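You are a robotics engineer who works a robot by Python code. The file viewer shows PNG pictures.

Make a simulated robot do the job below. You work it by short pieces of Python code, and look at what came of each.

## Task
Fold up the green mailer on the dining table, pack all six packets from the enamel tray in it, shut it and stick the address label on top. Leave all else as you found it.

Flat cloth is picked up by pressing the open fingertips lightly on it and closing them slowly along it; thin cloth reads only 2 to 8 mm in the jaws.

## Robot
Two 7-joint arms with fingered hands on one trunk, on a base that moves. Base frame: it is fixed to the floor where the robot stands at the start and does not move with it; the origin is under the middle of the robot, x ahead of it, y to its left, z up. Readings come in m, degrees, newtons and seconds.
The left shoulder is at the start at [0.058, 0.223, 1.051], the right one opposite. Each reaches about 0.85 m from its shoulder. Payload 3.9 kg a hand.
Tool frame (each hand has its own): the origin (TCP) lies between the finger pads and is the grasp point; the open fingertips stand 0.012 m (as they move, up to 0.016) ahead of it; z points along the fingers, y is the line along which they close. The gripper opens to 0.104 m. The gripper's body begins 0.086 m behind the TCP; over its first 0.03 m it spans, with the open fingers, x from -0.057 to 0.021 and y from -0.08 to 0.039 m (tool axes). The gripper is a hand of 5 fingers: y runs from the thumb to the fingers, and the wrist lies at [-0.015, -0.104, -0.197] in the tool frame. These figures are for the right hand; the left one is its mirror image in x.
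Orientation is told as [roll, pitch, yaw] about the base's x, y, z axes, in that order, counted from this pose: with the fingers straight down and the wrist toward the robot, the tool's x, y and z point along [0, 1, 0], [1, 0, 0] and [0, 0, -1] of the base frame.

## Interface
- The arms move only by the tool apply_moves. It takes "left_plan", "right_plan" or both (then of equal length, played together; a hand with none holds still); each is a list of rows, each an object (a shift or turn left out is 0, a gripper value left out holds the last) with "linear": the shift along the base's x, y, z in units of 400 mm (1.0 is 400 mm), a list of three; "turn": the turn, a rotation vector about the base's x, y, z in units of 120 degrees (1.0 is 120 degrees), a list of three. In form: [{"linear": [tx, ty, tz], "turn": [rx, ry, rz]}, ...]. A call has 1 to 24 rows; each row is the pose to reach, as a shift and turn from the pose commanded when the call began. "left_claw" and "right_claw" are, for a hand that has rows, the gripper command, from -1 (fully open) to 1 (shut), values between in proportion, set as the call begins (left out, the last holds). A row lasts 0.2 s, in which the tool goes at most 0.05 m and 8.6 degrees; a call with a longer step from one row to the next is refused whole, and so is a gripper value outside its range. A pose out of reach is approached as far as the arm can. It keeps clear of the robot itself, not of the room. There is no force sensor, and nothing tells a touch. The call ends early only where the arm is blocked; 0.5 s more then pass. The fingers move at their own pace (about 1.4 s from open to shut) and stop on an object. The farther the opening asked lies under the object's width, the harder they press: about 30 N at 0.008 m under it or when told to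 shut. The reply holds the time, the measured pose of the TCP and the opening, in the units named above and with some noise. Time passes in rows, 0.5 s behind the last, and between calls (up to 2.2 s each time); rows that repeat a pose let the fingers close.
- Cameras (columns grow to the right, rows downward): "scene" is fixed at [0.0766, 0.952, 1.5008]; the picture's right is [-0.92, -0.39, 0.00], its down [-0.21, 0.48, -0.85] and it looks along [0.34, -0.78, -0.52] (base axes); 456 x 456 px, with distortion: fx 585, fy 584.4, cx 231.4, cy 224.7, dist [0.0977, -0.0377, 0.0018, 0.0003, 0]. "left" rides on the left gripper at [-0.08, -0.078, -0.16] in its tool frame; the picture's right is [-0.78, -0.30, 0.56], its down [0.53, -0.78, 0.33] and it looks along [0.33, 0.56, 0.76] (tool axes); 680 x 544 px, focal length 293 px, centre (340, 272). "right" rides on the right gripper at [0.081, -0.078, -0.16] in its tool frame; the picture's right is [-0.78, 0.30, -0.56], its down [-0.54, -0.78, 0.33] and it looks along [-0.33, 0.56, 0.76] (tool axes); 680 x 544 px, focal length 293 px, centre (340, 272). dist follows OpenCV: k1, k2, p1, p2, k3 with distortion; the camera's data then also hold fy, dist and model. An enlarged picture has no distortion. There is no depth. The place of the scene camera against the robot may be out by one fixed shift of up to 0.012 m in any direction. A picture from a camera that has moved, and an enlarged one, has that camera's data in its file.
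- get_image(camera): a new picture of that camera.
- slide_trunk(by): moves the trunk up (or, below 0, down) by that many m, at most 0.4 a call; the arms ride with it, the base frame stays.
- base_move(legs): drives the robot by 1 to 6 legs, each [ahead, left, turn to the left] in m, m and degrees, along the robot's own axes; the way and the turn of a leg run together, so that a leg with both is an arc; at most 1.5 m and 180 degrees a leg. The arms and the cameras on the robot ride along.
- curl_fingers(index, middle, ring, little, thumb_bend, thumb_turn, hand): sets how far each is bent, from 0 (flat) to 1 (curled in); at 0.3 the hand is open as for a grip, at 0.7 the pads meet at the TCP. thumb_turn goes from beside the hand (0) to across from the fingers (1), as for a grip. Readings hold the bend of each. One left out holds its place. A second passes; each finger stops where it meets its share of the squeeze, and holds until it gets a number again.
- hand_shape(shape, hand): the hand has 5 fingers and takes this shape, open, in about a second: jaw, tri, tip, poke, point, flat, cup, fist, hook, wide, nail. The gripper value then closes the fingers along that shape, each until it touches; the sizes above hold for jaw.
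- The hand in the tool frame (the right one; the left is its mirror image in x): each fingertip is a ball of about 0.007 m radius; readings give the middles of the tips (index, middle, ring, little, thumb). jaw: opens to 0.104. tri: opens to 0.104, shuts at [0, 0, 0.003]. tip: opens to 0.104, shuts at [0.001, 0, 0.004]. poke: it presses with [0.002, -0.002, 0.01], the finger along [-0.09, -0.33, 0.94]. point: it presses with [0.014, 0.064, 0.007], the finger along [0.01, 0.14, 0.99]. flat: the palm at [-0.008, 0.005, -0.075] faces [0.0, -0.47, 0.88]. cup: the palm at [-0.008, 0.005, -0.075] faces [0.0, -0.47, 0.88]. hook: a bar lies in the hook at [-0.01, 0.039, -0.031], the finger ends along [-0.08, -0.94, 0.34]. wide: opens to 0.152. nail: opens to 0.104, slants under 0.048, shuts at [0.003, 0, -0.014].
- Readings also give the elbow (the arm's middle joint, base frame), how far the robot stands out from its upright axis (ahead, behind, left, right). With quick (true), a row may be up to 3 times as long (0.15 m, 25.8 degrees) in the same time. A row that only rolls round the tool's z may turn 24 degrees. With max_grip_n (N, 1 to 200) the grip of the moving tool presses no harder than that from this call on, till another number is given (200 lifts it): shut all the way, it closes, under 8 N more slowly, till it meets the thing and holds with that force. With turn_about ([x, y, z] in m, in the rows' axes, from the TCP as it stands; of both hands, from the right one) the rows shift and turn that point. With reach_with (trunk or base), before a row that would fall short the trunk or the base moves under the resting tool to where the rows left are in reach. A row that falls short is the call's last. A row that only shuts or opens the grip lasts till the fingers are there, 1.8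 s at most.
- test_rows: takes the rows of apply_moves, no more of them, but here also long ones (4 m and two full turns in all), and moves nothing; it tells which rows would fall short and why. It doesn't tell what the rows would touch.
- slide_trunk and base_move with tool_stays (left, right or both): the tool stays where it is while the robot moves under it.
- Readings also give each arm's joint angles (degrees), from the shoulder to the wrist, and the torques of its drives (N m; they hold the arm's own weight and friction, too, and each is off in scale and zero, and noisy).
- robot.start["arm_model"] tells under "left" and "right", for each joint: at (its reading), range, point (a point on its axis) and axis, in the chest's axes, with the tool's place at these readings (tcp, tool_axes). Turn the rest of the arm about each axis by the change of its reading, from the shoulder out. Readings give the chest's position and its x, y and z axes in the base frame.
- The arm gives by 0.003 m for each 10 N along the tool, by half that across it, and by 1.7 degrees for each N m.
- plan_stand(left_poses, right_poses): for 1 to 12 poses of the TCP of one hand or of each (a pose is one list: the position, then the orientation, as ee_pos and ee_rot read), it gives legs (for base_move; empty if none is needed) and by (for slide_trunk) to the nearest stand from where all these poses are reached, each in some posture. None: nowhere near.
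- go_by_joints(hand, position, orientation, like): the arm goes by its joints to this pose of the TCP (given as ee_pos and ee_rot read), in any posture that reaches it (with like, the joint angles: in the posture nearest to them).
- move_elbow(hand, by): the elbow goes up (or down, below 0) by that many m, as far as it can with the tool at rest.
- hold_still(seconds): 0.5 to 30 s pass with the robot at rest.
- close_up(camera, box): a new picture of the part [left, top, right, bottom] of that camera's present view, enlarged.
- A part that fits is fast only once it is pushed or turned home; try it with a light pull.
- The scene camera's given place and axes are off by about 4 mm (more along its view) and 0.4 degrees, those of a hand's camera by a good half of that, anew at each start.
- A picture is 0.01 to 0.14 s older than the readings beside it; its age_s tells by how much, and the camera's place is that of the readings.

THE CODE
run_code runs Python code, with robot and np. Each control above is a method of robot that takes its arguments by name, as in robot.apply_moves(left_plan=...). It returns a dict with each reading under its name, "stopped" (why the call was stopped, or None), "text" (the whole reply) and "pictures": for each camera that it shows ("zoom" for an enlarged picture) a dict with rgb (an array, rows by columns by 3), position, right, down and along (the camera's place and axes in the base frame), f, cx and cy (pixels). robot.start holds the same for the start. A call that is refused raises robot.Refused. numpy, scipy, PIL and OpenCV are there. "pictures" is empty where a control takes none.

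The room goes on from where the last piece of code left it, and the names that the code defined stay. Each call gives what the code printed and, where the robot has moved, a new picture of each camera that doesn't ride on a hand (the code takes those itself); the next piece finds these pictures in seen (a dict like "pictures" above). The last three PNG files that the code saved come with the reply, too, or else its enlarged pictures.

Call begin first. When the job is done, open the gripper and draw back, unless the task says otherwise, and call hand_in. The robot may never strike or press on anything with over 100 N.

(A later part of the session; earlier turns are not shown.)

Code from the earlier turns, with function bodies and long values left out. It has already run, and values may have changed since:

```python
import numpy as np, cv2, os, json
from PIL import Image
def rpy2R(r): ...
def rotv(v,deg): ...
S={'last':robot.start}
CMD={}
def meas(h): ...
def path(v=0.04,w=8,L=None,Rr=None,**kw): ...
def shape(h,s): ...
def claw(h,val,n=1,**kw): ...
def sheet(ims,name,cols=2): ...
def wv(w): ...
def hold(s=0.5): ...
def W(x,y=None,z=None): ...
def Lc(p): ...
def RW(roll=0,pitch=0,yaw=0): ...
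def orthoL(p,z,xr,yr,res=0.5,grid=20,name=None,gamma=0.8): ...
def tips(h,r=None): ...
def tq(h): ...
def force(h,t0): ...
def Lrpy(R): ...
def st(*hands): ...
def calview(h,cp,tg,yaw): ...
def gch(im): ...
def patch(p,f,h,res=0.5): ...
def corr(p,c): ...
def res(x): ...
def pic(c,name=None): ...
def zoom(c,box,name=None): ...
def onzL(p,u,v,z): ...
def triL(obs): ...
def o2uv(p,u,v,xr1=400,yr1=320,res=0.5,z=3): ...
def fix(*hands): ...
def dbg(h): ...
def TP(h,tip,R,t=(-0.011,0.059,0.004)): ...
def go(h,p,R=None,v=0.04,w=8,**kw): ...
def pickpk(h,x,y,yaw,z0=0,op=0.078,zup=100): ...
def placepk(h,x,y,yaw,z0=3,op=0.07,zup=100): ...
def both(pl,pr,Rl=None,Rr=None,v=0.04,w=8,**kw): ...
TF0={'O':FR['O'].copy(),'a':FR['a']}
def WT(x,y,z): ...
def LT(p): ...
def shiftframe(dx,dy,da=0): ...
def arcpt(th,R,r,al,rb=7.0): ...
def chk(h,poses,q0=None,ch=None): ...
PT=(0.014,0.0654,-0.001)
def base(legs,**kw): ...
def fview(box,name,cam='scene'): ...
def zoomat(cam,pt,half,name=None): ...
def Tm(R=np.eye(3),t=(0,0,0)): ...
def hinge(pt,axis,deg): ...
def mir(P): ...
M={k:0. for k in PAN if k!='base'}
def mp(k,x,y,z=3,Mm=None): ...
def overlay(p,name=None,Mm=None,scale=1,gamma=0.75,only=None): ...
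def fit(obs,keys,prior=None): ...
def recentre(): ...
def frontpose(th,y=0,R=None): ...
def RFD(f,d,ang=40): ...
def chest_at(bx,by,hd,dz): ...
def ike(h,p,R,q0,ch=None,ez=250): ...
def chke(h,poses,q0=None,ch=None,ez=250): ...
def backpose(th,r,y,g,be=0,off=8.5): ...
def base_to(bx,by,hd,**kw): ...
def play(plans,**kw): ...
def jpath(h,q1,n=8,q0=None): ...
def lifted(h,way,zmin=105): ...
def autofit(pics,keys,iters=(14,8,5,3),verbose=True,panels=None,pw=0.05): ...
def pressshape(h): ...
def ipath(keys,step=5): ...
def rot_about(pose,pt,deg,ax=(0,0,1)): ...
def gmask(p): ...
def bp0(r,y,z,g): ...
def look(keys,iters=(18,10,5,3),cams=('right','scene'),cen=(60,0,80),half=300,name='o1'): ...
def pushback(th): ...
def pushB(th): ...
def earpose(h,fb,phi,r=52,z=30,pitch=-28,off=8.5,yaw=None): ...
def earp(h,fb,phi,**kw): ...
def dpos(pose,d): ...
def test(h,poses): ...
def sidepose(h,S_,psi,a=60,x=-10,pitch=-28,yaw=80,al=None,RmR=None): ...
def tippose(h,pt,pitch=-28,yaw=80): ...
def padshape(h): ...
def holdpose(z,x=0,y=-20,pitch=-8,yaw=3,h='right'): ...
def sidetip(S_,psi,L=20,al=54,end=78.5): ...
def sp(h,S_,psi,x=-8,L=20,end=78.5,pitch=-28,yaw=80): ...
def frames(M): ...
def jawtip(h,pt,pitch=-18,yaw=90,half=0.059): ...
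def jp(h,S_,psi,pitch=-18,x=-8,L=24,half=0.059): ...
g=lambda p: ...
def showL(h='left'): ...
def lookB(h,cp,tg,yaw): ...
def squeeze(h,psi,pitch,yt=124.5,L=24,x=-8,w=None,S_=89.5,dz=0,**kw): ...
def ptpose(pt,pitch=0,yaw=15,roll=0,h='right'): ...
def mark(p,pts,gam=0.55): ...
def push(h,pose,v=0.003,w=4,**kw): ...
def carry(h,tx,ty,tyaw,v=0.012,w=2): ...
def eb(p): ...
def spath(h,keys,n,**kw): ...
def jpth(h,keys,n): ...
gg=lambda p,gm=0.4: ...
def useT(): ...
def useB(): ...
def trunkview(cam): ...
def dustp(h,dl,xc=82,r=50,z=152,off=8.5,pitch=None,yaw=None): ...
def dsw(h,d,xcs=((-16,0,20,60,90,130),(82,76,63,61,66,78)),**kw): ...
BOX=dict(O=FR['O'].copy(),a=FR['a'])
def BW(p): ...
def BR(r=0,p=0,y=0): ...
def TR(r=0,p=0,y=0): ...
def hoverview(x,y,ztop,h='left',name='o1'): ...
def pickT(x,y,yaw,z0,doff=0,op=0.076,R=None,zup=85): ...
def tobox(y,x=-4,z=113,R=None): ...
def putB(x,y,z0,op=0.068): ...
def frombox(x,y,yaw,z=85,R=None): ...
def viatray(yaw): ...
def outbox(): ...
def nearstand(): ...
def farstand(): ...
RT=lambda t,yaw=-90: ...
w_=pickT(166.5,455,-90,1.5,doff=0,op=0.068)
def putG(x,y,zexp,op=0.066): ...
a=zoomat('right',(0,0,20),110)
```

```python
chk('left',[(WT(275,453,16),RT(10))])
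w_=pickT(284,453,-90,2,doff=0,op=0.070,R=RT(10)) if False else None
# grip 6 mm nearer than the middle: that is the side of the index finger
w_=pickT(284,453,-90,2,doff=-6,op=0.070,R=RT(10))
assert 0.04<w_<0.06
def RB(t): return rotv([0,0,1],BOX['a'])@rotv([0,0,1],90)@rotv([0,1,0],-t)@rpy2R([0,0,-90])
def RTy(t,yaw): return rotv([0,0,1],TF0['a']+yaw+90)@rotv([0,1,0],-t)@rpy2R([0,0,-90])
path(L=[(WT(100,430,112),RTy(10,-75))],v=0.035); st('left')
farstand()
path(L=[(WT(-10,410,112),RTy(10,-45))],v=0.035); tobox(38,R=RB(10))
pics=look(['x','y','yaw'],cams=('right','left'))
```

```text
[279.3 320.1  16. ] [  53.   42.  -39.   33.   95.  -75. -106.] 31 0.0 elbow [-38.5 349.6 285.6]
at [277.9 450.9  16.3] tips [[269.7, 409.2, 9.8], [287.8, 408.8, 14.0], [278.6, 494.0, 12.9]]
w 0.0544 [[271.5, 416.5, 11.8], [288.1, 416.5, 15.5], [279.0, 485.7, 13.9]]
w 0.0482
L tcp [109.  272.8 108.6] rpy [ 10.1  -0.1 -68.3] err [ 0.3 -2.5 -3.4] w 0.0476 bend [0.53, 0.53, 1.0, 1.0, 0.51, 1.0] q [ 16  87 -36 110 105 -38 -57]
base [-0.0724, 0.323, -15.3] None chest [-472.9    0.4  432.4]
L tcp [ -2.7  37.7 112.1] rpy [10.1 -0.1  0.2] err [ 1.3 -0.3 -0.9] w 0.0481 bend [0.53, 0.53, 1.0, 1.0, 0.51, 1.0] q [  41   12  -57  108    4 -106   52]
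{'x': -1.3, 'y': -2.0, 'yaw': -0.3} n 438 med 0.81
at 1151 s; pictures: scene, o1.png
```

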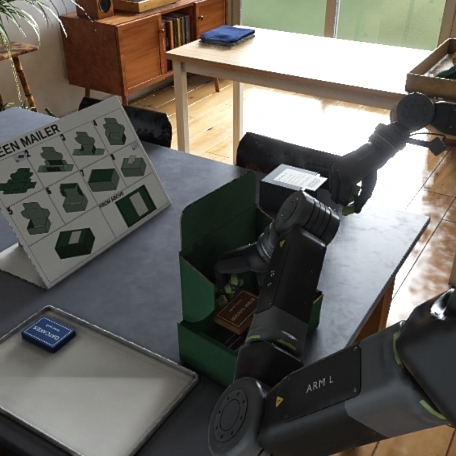

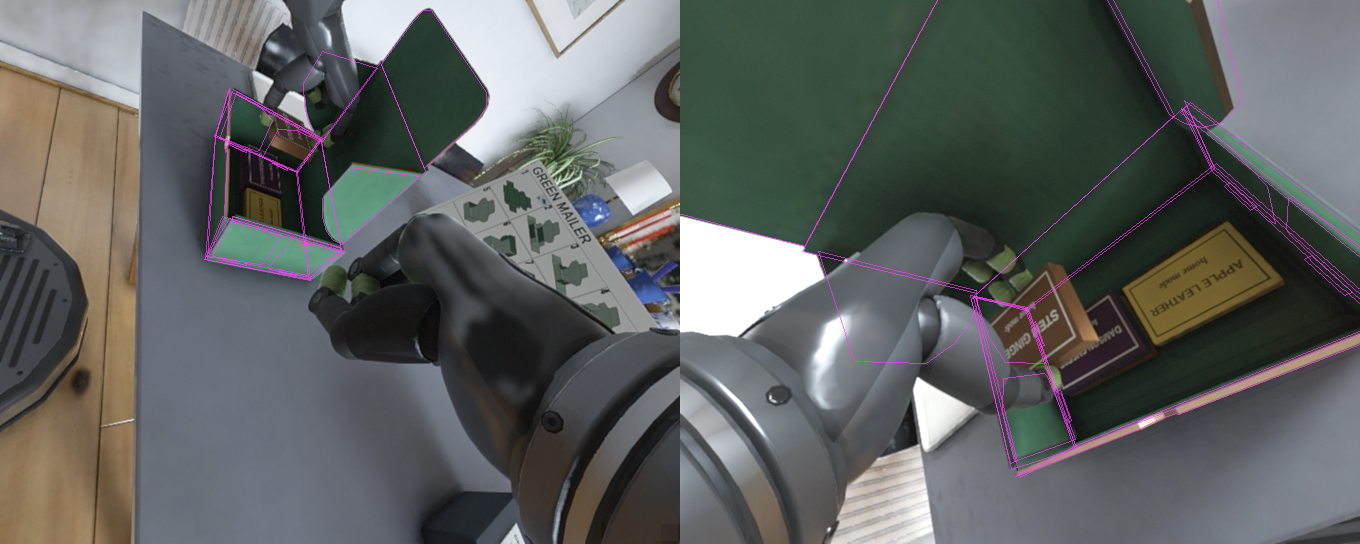

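```python
putG(-5,37,48,op=0.068)
a=zoomat('right',(0,0,30),110); Image.fromarray(g(a)).save('o2.png')
outbox(); nearstand()
path(L=[(WT(180,410,100),RT(8)),(WT(282,358,80),RT(10))],v=0.03); fix('left'); st('left')
hoverview(282,353,17)
```

```text
51 [-6.3 37.5 52.8] [-1.2 -0.4  1.9]
48.5 [-6.3 37.6 48.5] [-0.6 -1.   1.7]
46 [-7.3 37.7 48.4] [ 1.  -0.4  0.4]
43.5 [-6.7 37.1 46.4] [-0.3 -1.3  2.6]
base [0.0401, 0.2345, -23.2] None chest [-389.1  164.5  431.9]
L tcp [299.4 227.5  78.9] rpy [  9.9   0.1 -83. ] err [ 1.2  0.7 -1.1] w 0.0701 bend [0.43, 0.43, 0.95, 0.96, 0.43, 0.99] q [ 53  40 -35  52  86 -76 -86]
cam [179.9 437.3 221.9]
at 1172 s; pictures: scene, o2.png, o1.png
```

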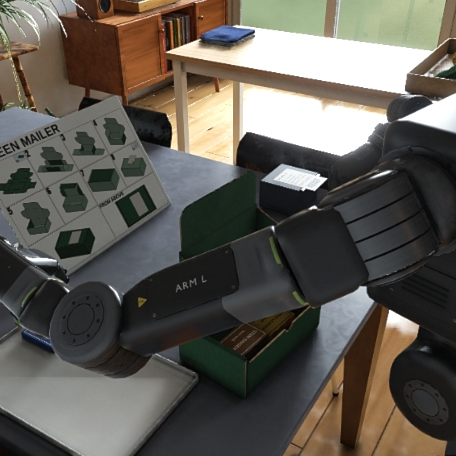

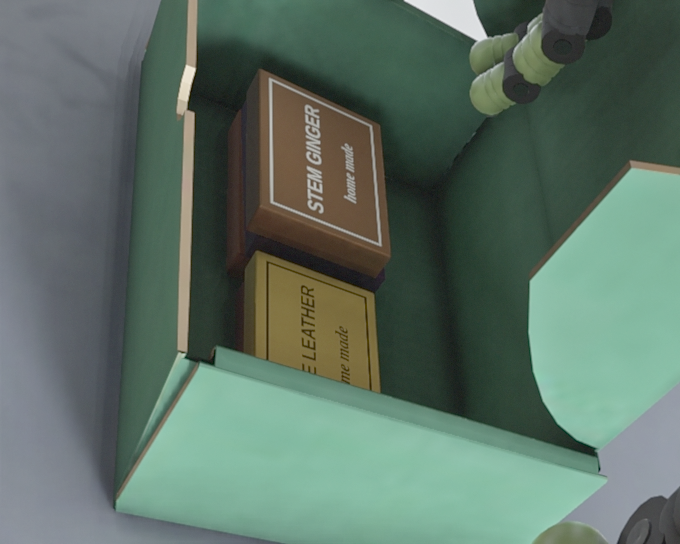

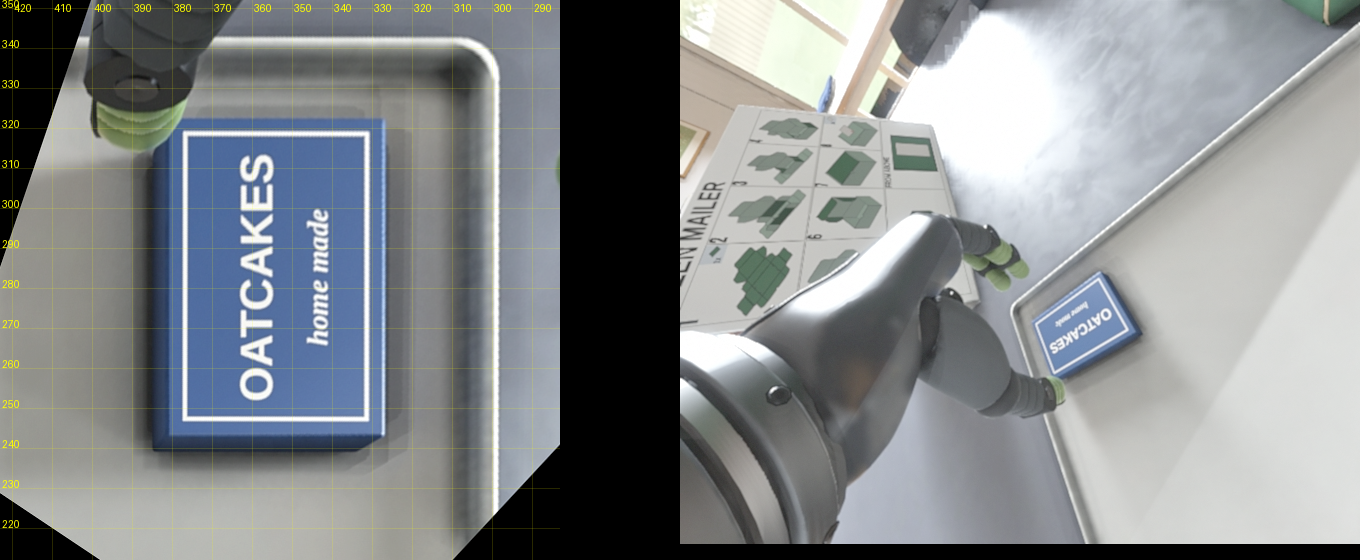

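```python
w_=pickT(283,355,-90,2,doff=5,op=0.068,R=RT(10))
assert 0.04<w_<0.06
path(L=[(WT(220,400,105),RT(10)),(WT(110,430,112),RTy(10,-75))],v=0.035); st('left')
farstand()
path(L=[(WT(-10,410,112),RTy(10,-45))],v=0.035); tobox(-41,R=RB(10))
pics=look(['x','y','yaw'],cams=('right','left'))
```

```text
at [285.9 354.9  17.4] tips [[277.9, 314.5, 11.7], [294.0, 314.7, 15.2], [286.4, 395.8, 14.2]]
w 0.0495 [[278.9, 323.7, 12.5], [295.6, 323.2, 17.1], [286.6, 387.8, 14.6]]
w 0.0486
L tcp [116.2 276.5 109.4] rpy [ 10.   -0.6 -68.3] err [-2.3 -0.  -2.6] w 0.048 bend [0.52, 0.52, 1.0, 1.0, 0.51, 1.0] q [  3  84 -19 107 104 -42 -58]
base [-0.0666, 0.3193, -15.5] None chest [-467.3    0.1  432.5]
L tcp [ -4.7 -40.4 112.1] rpy [10.3  0.4  0. ] err [-0.7  0.6 -0.9] w 0.0476 bend [0.52, 0.52, 1.0, 1.0, 0.51, 1.0] q [  41   -2  -58   98   -4 -108   51]
{'x': -0.2, 'y': -1.1, 'yaw': -0.3} n 603 med 0.85
at 1192 s; pictures: scene, o1.png
```

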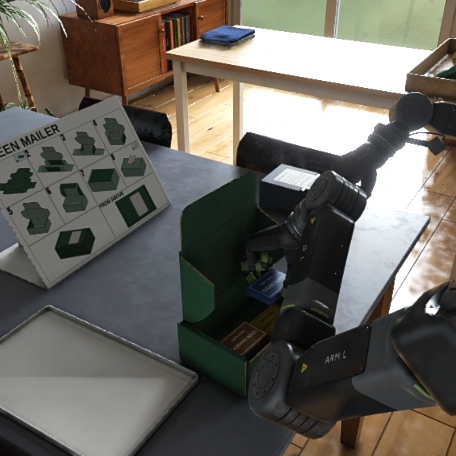

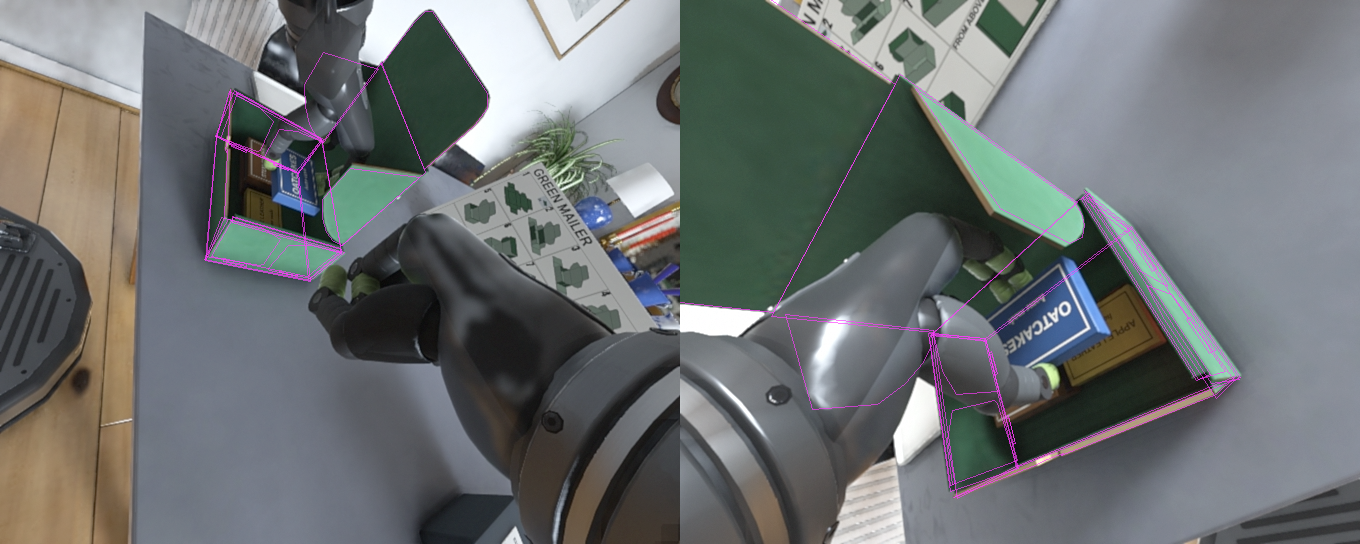

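```python
putG(-5,-44,44,op=0.068)
path(L=[(BW((-60,20,135)),BR(0,0,-15))],v=0.03)
a=pic('left'); useB()
o=orthoL(a,45,(-110,110),(-140,140),0.4,grid=20,gamma=0.6); sheet([o,g(zoomat('right',(0,0,30),110))],'o1'); print(Lc(a['position']))
```

```text
47 [ -4.7 -43.   48.9] [ 0.3  0.1 -1.3]
44.5 [ -3.8 -42.8  46.1] [ 0.2 -0.2 -0.8]
42 [ -4.1 -43.5  43.5] [-0.6 -0.1  0.6]
39.5 [ -4.4 -43.7  42.2] [-0.9  0.3  2.7]
[-154.7  -31.6  294. ]
at 1203 s; pictures: scene, o1.png
```

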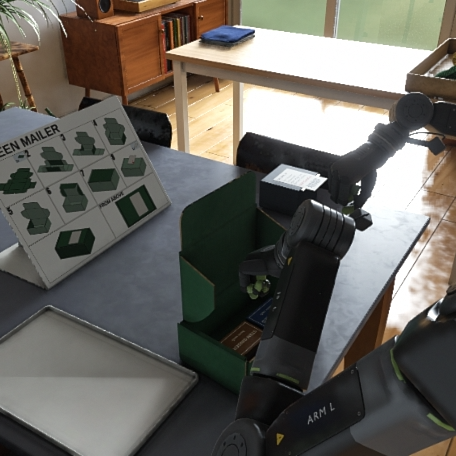

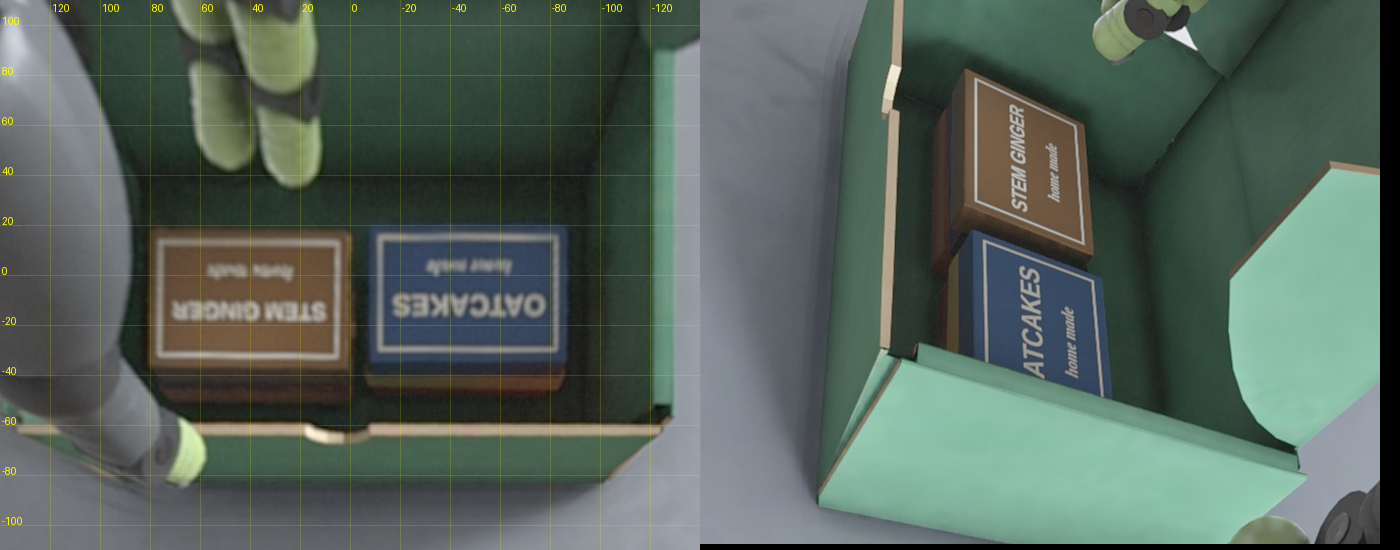

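```python
useB(); M.update(x=0.,y=0.,yaw=0.)
path(L=[(BW((-80,90,135)),BR(0,0,-25)),(BW((-70,230,140)),BR(0,-10,-55)),(BW((0,290,150)),BR(0,-25,-85))],v=0.04); shape('left','point')
def tuckp(th,ta,pitch,r=58,y=-5,P0=(71.5,82.5),h='right'):
    a,b=np.radians(th),np.radians(th+ta)
    x=P0[0]-139*np.sin(a)-r*np.sin(b); z=P0[1]+139*np.cos(a)+r*np.cos(b)
    R=RW(0,pitch,0); return TP(h,(x,y,z),R,(0,0,0.003)),R
KT=[(0,0,-5),(0,3,-22),(9,10,-44),(7,25,-54),(6,45,-63),(6,70,-72),(6,105,-84)]
ps=[(W(-20,-150,300),RW(0,-10,35)),dpos(tuckp(0,0,-5),(0,0,45))]+[tuckp(*k) for k in KT]
chk('right',ps)
pics=look(['x','y','yaw','B','lid'],cams=('right','scene','left'))
```

```text
[ -20. -150.  300.] [ 54.  50. -34. 128.  63. -81.  25.] 16 0.0 elbow [-246.9 -463.   310.7]
   [ 71.2  -5.  327.5] [  79.   13.  -59.   99.   38. -105.   64.] 10 0.0 elbow [-113.8 -279.8  372.4]
   [ 71.2  -5.  282.5] [  74.   15.  -62.  101.   35. -101.   65.] 14 0.0 elbow [-121.4 -287.4  346.4]
   [ 67.3  -5.  282.2] [ 71.  18. -70. 113.  17. -99.  72.] 16 0.0 elbow [-131.2 -306.   329.7]
   [ 28.8  -5.  276.8] [  67.   21.  -85.  124.  -14. -102.   82.] 13 0.0 elbow [-145.5 -317.6  302.8]
   [ 21.4  -5.  271.4] [  65.   21.  -93.  124.  -29. -103.   86.] 12 0.0 elbow [-150.9 -319.   292.5]
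   [  9.2  -5.  258.6] [  63.   20. -100.  121.  -43. -104.   90.] 11 0.0 elbow [-157.1 -316.7  279.2]
   [ -2.2  -5.  235.7] [  60.   19. -108.  115.  -56. -106.   95.] 9 0.0 elbow [-164.9 -310.4  262.5]
   [ -0.2  -5.  200.3] [  57.   16. -114.  100.  -69. -109.  104.] 6 0.0 elbow [-173.5 -293.8  242.5]
{'x': -0.1, 'y': 1.0, 'yaw': -0.2, 'B': 90.4, 'lid': -0.2} n 1259 med 1.06
at 1208 s; pictures: scene, o1.png
```

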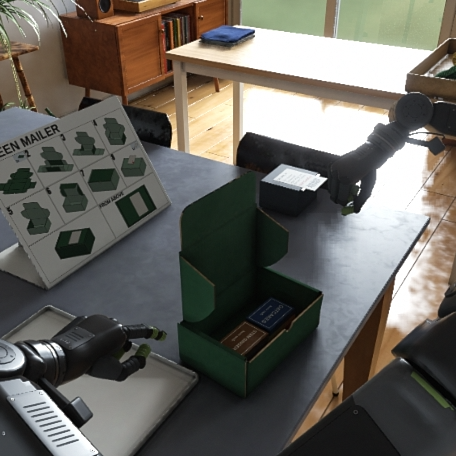

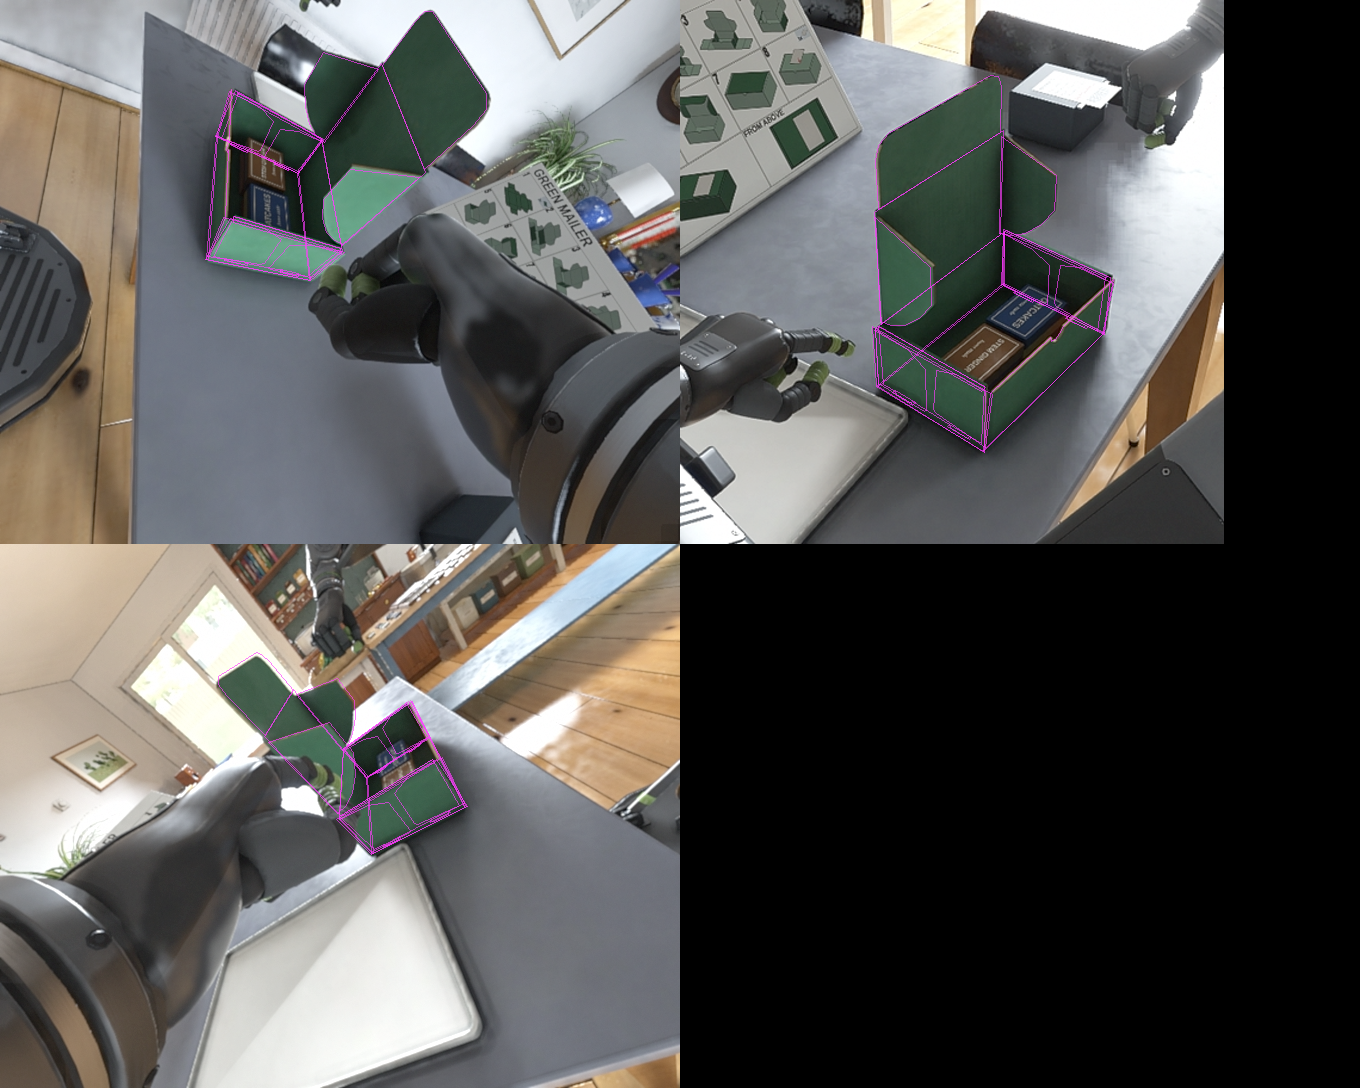

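```python
def lidtip(th,a,P0=(71.5,82.5),off=8.5):
    t=np.radians(th); return P0[0]-a*np.sin(t)+off*np.cos(t),P0[1]+a*np.cos(t)+off*np.sin(t)
def lidp(th,a,y=25,pitch=-12,yaw=80,P0=(71.5,82.5)):
    x,z=lidtip(th,a,P0); R=RW(0,pitch,-yaw); return TP('left',(x,y,z),R,PT),R
def tucktip(th,ta,r,P0=(71.5,82.5),off=8.5):
    a,b=np.radians(th),np.radians(th+ta)
    return P0[0]-139*np.sin(a)-r*np.sin(b)+off*np.cos(b),P0[1]+139*np.cos(a)+r*np.cos(b)+off*np.sin(b)
for cfg in ((-470,110,0),(-480,90,-8),(-500,130,0)):
    ch=chest_at(*cfg,1.1935); print(cfg)
    chke('right',[dpos(tuckp(0,0,-5),(0,0,45))]+[tuckp(*k) for k in KT[::2]],ch=ch,ez=260)
    chke('left',[lidp(0,125),lidp(50,85),lidp(92,80)],ch=ch,ez=280)
```

```text
(-470, 110, 0)
   [ 71.2  -5.  327.5] [  64.   17.  -34.  104.   26. -110.   39.] 5 0.0001 elbow [-164. -196.  296.] wrist [-50. -20. 515.]
   [ 71.2  -5.  282.5] [  56.   16.  -33.  106.   21. -106.   37.] 9 0.0 elbow [-184. -193.  260.] wrist [-50. -20. 470.]
   [ 28.8  -5.  276.8] [ 50.  39. -63. 132. -15. -84.  70.] 12 0.0 elbow [-248. -303.  260.] wrist [-183.  -20.  346.]
   [  9.2  -5.  258.6] [ 49.  43. -83. 129. -49. -83.  90.] 15 0.0 elbow [-264. -319.  260.] wrist [-214.  -20.  255.]
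   [ -0.2  -5.  200.3] [  55.   35. -109.  107.  -75. -101.  113.] 14 0.0 elbow [-233. -286.  260.] wrist [-207.  -20.  117.]
   [ 82.7  90.2 192.9] [ 61.  14. -46.  71.  80. -71. -42.] 37 0.0 elbow [-167.  400.  280.] wrist [ 73. 234. 364.]
   [ 14.6  90.2 129.1] [ 60.  27. -67.  87.  87. -53. -34.] 50 0.0 elbow [-190.  465.  280.] wrist [  4. 234. 300.]
   [-6.  90.2 73.6] [ 61.  29. -78.  87.  89. -42. -36.] 52 0.0 elbow [-196.  476.  280.] wrist [-16. 234. 245.]
(-480, 90, -8)
   [ 71.2  -5.  327.5] [  64.    0.  -33.   93.   16. -106.   30.] 9 0.0 elbow [-197. -164.  292.] wrist [-50. -20. 515.]
   [ 71.2  -5.  282.5] [  57.    1.  -33.   95.   13. -102.   30.] 13 0.0 elbow [-214. -164.  260.] wrist [-50. -20. 470.]
   [ 28.8  -5.  276.8] [ 55.  27. -69. 122. -14. -80.  70.] 22 0.0 elbow [-268. -298.  260.] wrist [-183.  -20.  346.]
   [  9.2  -5.  258.6] [ 55.  31. -87. 121. -45. -80.  90.] 23 0.0 elbow [-282. -315.  260.] wrist [-214.  -20.  255.]
   [ -0.2  -5.  200.3] [  59.   24. -112.   99.  -70.  -97.  116.] 18 0.0 elbow [-257. -283.  260.] wrist [-207.  -20.  117.]
   [ 82.7  90.2 192.9] [ 59.  28. -44.  79.  84. -69. -40.] 46 0.0 elbow [-157.  413.  280.] wrist [ 73. 234. 364.]
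   [ 14.6  90.2 129.1] [ 55.  39. -61.  94.  87. -52. -33.] 50 0.0 elbow [-186.  469.  280.] wrist [  4. 234. 300.]
   [-6.  90.2 73.6] [ 55.  41. -71.  94.  88. -41. -35.] 50 0.0 elbow [-192.  478.  280.] wrist [-16. 234. 245.]
(-500, 130, 0)
   [ 71.2  -5.  327.5] [  61.   11.  -24.   98.   17. -108.   26.] 7 0.0 elbow [-195. -145.  280.] wrist [-50. -20. 515.]
   [ 71.2  -5.  282.5] [  56.   15.  -28.   99.   19. -103.   31.] 12 0.0 elbow [-212. -167.  260.] wrist [-50. -20. 470.]
   [ 28.8  -5.  276.8] [ 48.  41. -58. 127. -12. -77.  69.] 17 0.0 elbow [-286. -292.  260.] wrist [-183.  -20.  346.]
   [  9.2  -5.  258.6] [ 46.  45. -76. 125. -47. -75.  91.] 19 0.0 elbow [-306. -309.  260.] wrist [-214.  -20.  255.]
   [ -0.2  -5.  200.3] [  53.   38. -103.  103.  -75.  -94.  118.] 21 0.0 elbow [-274. -279.  260.] wrist [-207.  -20.  117.]
   [ 82.7  90.2 192.9] [ 63.   4. -37.  58.  72. -76. -49.] 27 0.0 elbow [-188.  367.  284.] wrist [ 73. 234. 364.]
   [ 14.6  90.2 129.1] [ 62.  20. -65.  77.  87. -55. -39.] 43 0.0 elbow [-206.  451.  280.] wrist [  4. 234. 300.]
   [-6.  90.2 73.6] [ 62.  23. -77.  78.  93. -43. -41.] 46 0.0 elbow [-211.  464.  280.] wrist [-16. 234. 245.]
at 1208 s; pictures: none, as the robot has not moved
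```

```python
base_to(-485,95,-8,tool_stays='both')
shape('right','tri')
pT=tuckp(0,0,-22)
ps=[(W(-30,-200,300),RW(0,-10,40)),(W(20,-60,345),RW(0,-20,10)),dpos(pT,(-12,0,50))]
chk('right',ps+[pT])
path(Rr=ps,v=0.04,right_claw=wv(0.04)); fix('right'); st('right')
pics=look(['x','y','yaw','B','lid','tuck'],cams=('right','scene','left'))
print(mp('tuck',367,0,1.5),mp('tuck',292,0,1.5),mp('lid',153,0,1.5))
```

```text
base [-0.0758, 0.4203, -23.4] None chest [-507.2   98.6  432.5]
   [ -30. -200.  300.] [ 53.  52. -28. 105.  83. -77. -11.] 38 0.0 elbow [-363.1 -401.4  318. ]
   [ 20. -60. 345.] [ 66.  32. -45. 117.  38. -86.  42.] 27 0.0 elbow [-260.4 -320.7  320.5]
   [ 58.4  -5.  332.3] [ 69.  19. -55. 108.  22. -91.  53.] 24 0.0 elbow [-220.  -258.4  323. ]
   [ 70.4  -5.  282.3] [ 64.  20. -58. 106.  18. -85.  55.] 30 0.0 elbow [-232.3 -261.   298.1]
R tcp [ 57.5  -6.2 331.3] rpy [  0.  -22.2   0.2] err [-0.9 -1.2 -1. ] w 0.0392 bend [0.55, 0.55, 0.95, 0.96, 0.54, 1.0] q [ 68  19 -53 109  21 -92  52]
{'x': -0.1, 'y': -0.4, 'yaw': 0.7, 'B': 87.3, 'lid': 5.5, 'tuck': -7.5} n 959 med 1.01
[ 75.0099   0.5109 295.9881] [ 68.8475   0.438  221.2418] [75.6926  0.519  82.4104]
at 1217 s; pictures: scene, o1.png
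```

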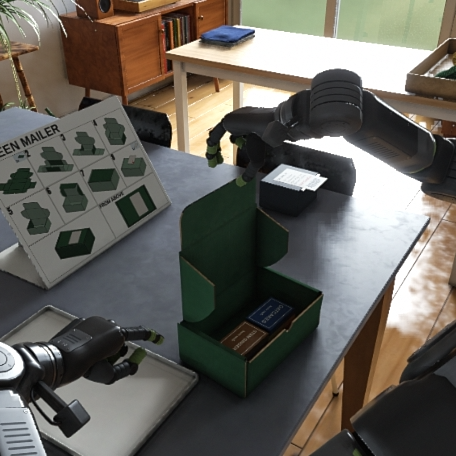

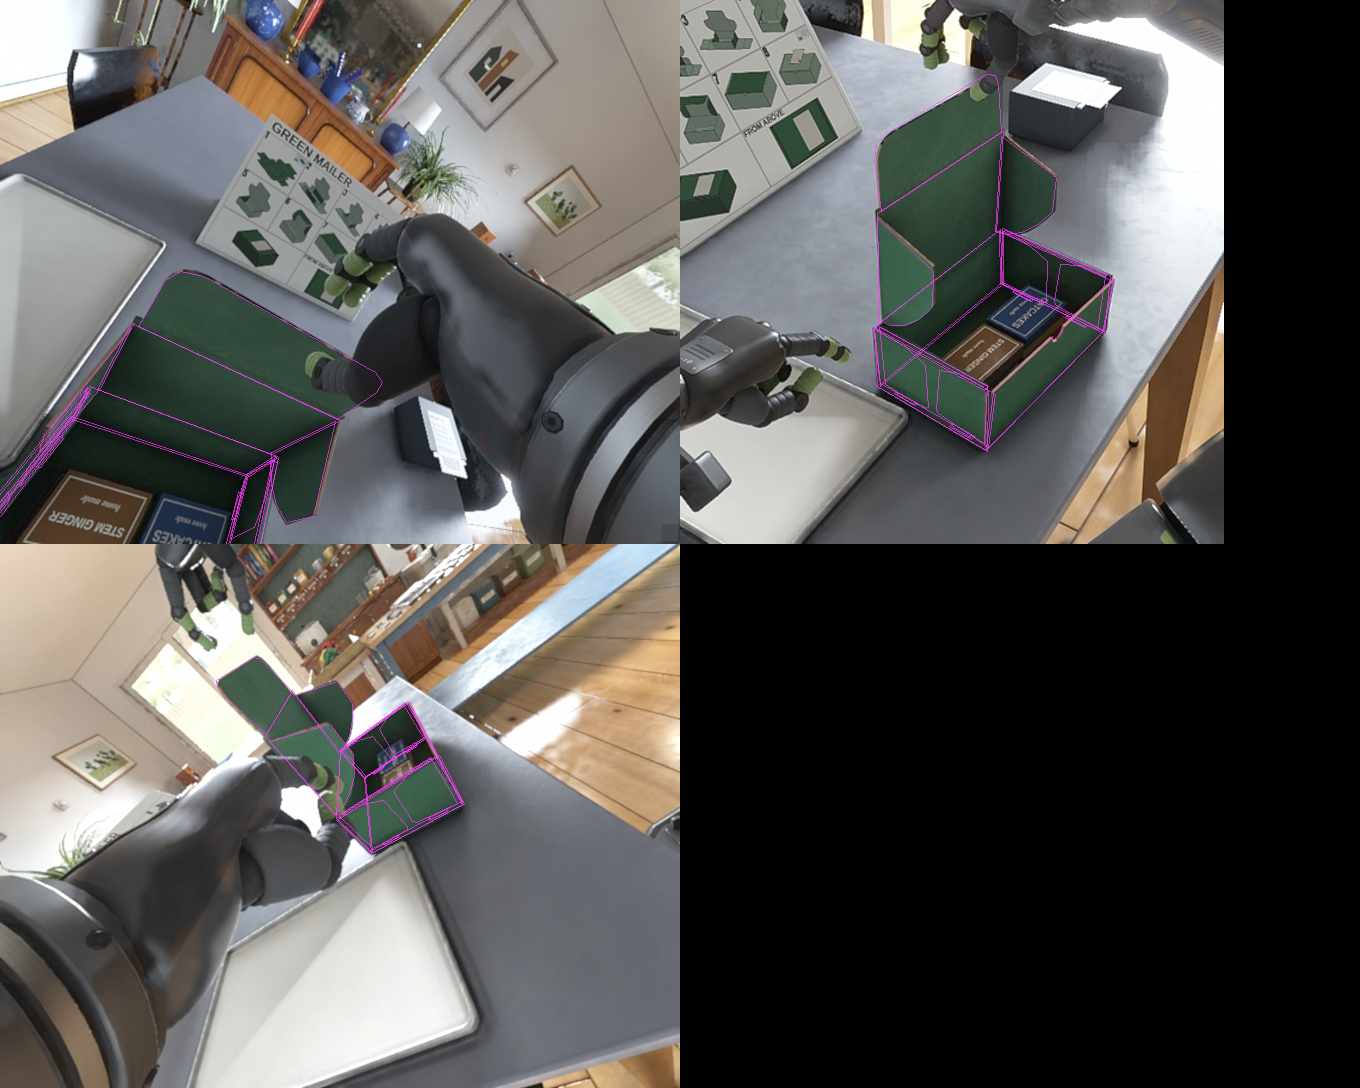

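```python
M.update(B=90.4,lid=0.,tuck=0.,x=0.,y=0.,yaw=0.)
path(Rr=[dpos(pT,(-2,0,25)),pT],v=0.012); print(tips('right')[[0,1,4]])
claw('right',1,n=3,max_grip_n=30); hold(0.5); print(S['last']['right_width'],tips('right')[[0,1,4]]); t0=tq('right')
def tpath(keys,n):
    t=np.linspace(0,len(keys)-1,n+1)[1:]; K=np.array(keys,float); f=lambda u,j:np.interp(u,range(len(K)),K[:,j])
    return [tuckp(f(u,0),f(u,1),f(u,2)) for u in t]
play({'right':tpath([(0,0,-22),(9,10,-46)],10)}); print(S['last']['right_width'],tips('right')[[0,1,4]],force('right',t0))
M.update(lid=9.,tuck=10.)
pics=look(['lid','tuck'],cams=('right','scene','left'))
Image.fromarray(g(zoomat('left',(40,60,220),110))).save('o2.png')
```

```text
[[ 94.4   3.2 288.4]
 [ 95.1 -13.9 288. ]
 [ 43.6  -4.9 269. ]]
0.0 [[ 72.3   2.3 279.5]
 [ 72.3 -13.7 279.8]
 [ 61.2  -5.8 275.9]]
0.0 [[ 31.4   1.3 273.9]
 [ 31.3 -14.7 274.1]
 [ 22.7  -6.8 266. ]] [4.1 1.1 0.8]
{'lid': 10.0, 'tuck': 11.4} n 804 med 1.19
at 1225 s; pictures: scene, o1.png, o2.png
```

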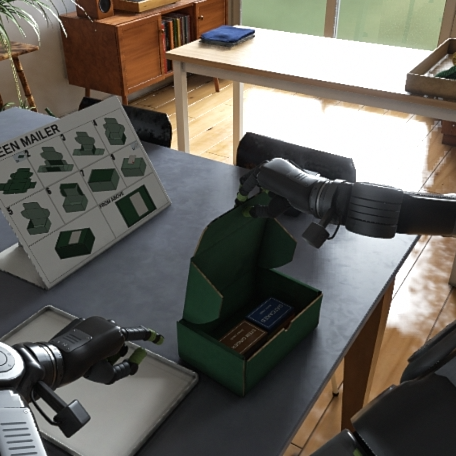

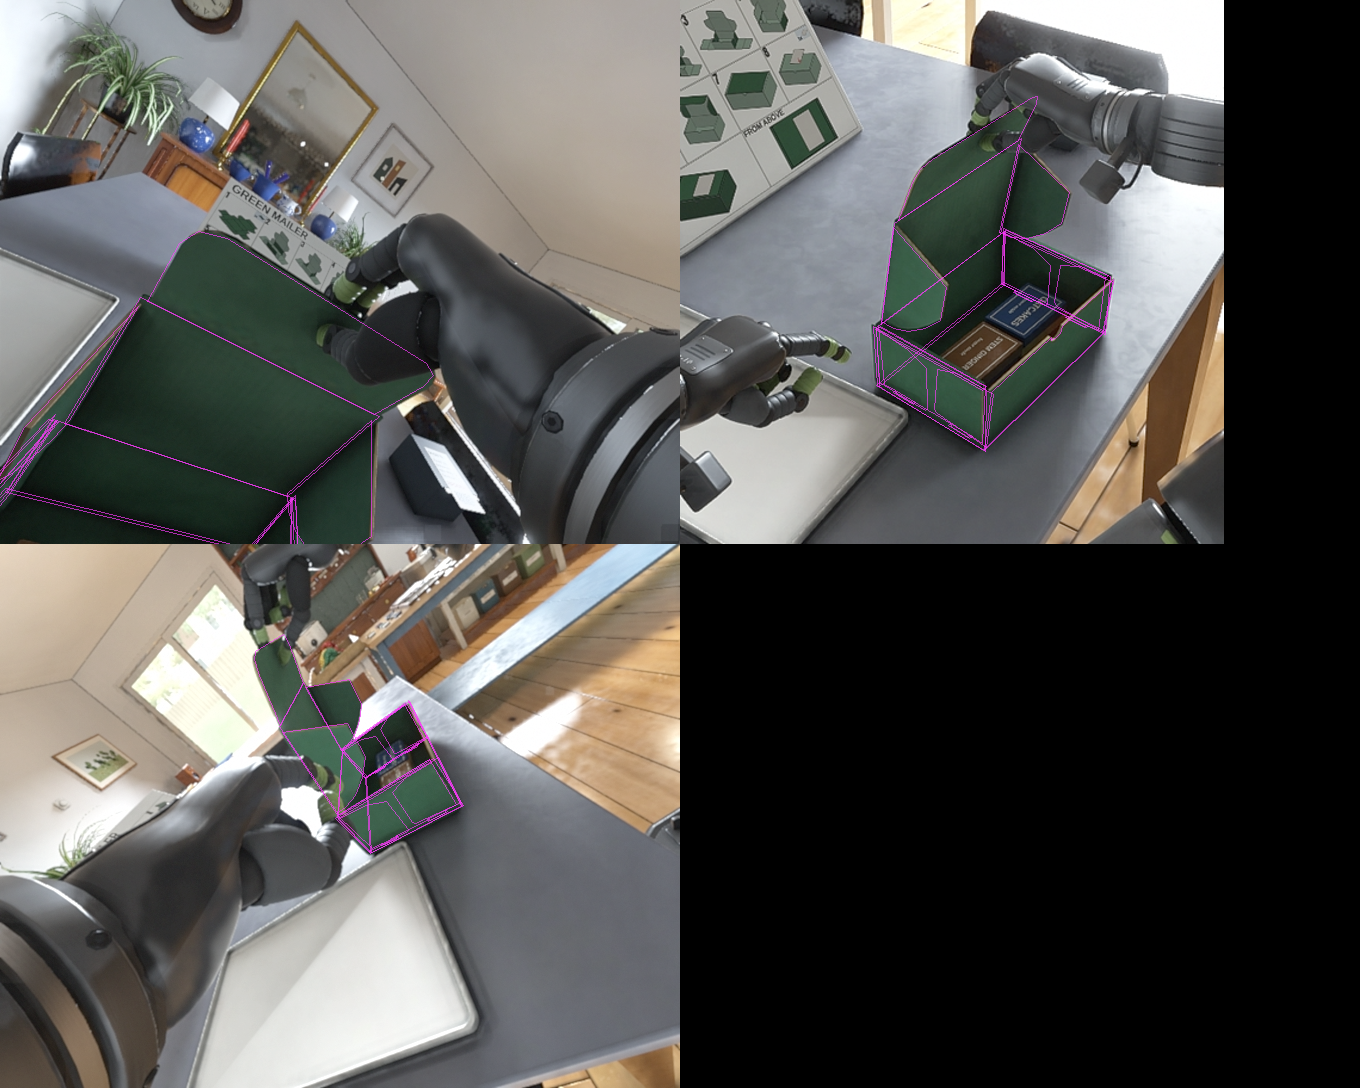

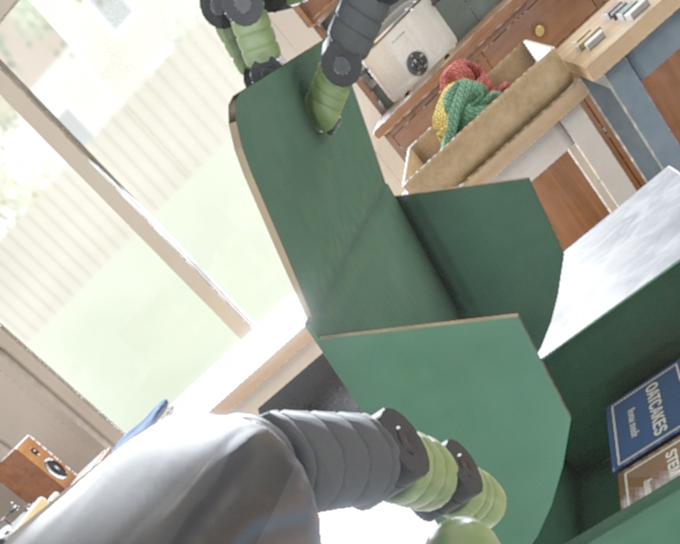

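```python
for k0,k1 in (((9,10,-46),(7,28,-56)),((7,28,-56),(6,48,-65))):
    play({'right':tpath([k0,k1],7)}); print(S['last']['right_width'],tips('right')[[0,1,4]].tolist(),force('right',t0),Lc(meas('right')[0]),Lc(CMD['right'][0]))
M.update(lid=6.,tuck=45.)
pics=look(['lid','tuck','x'],cams=('right','scene','left'))
Image.fromarray(g(zoomat('left',(40,60,220),110))).save('o2.png')
```

```text
0.0 [[20.2, 2.2, 271.3], [19.6, -13.5, 272.3], [12.5, -5.4, 262.1]] [11.7  3.6  3.4] [ 15.2  -5.1 270.7] [ 18.8  -5.  269.7]
0.0 [[6.6, 2.9, 262.2], [6.1, -13.4, 262.3], [-0.2, -4.7, 252.2]] [13.8  4.1 11.9] [  2.  -5. 260.] [  7.3  -5.  256.1]
{'lid': 13.3, 'tuck': 31.3, 'x': 3.9} n 842 med 1.22
at 1228 s; pictures: scene, o1.png, o2.png
```

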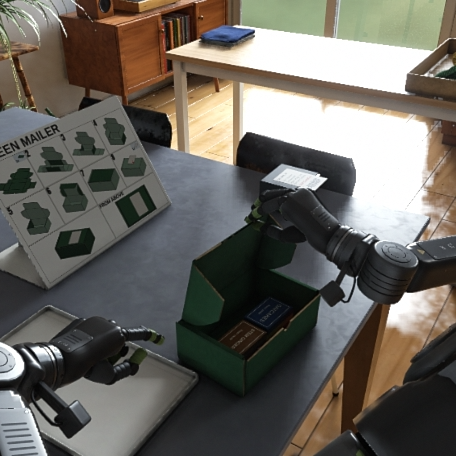

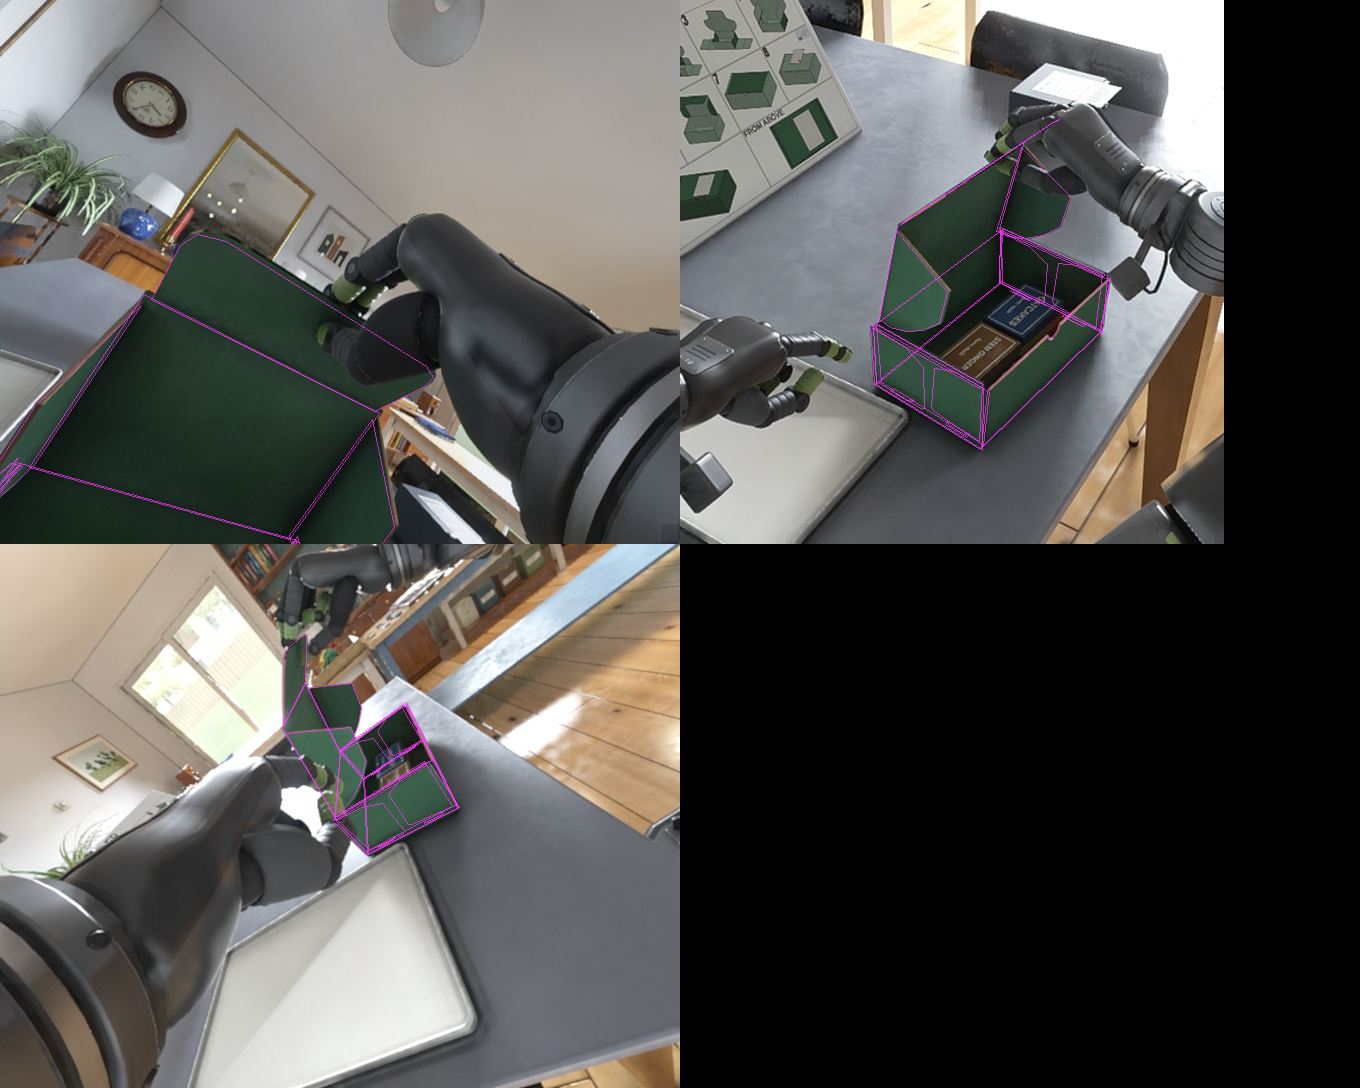

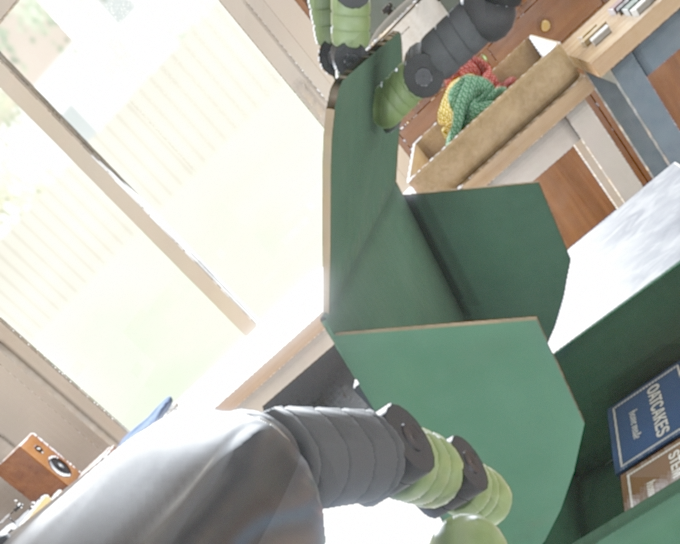

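```python
play({'right':tpath([(6,48,-65),(2,78,-74)],9)}); print(S['last']['right_width'],tips('right')[[0,1,4]].tolist(),force('right',t0),Lc(meas('right')[0]),Lc(CMD['right'][0]))
M.update(lid=8.,tuck=68.)
pics=look(['lid','tuck','x','B'],cams=('right','scene','left'))
Image.fromarray(g(zoomat('left',(40,60,200),110))).save('o2.png')
```

```text
0.0 [[6.9, 4.6, 236.2], [6.3, -13.7, 237.0], [3.0, -4.7, 225.8]] [15.1  4.9 10.3] [  3.7  -4.6 234.6] [  6.6  -5.  232.3]
{'lid': 7.7, 'tuck': 69.4, 'x': 3.8, 'B': 89.5} n 838 med 1.11
at 1231 s; pictures: scene, o1.png, o2.png
```

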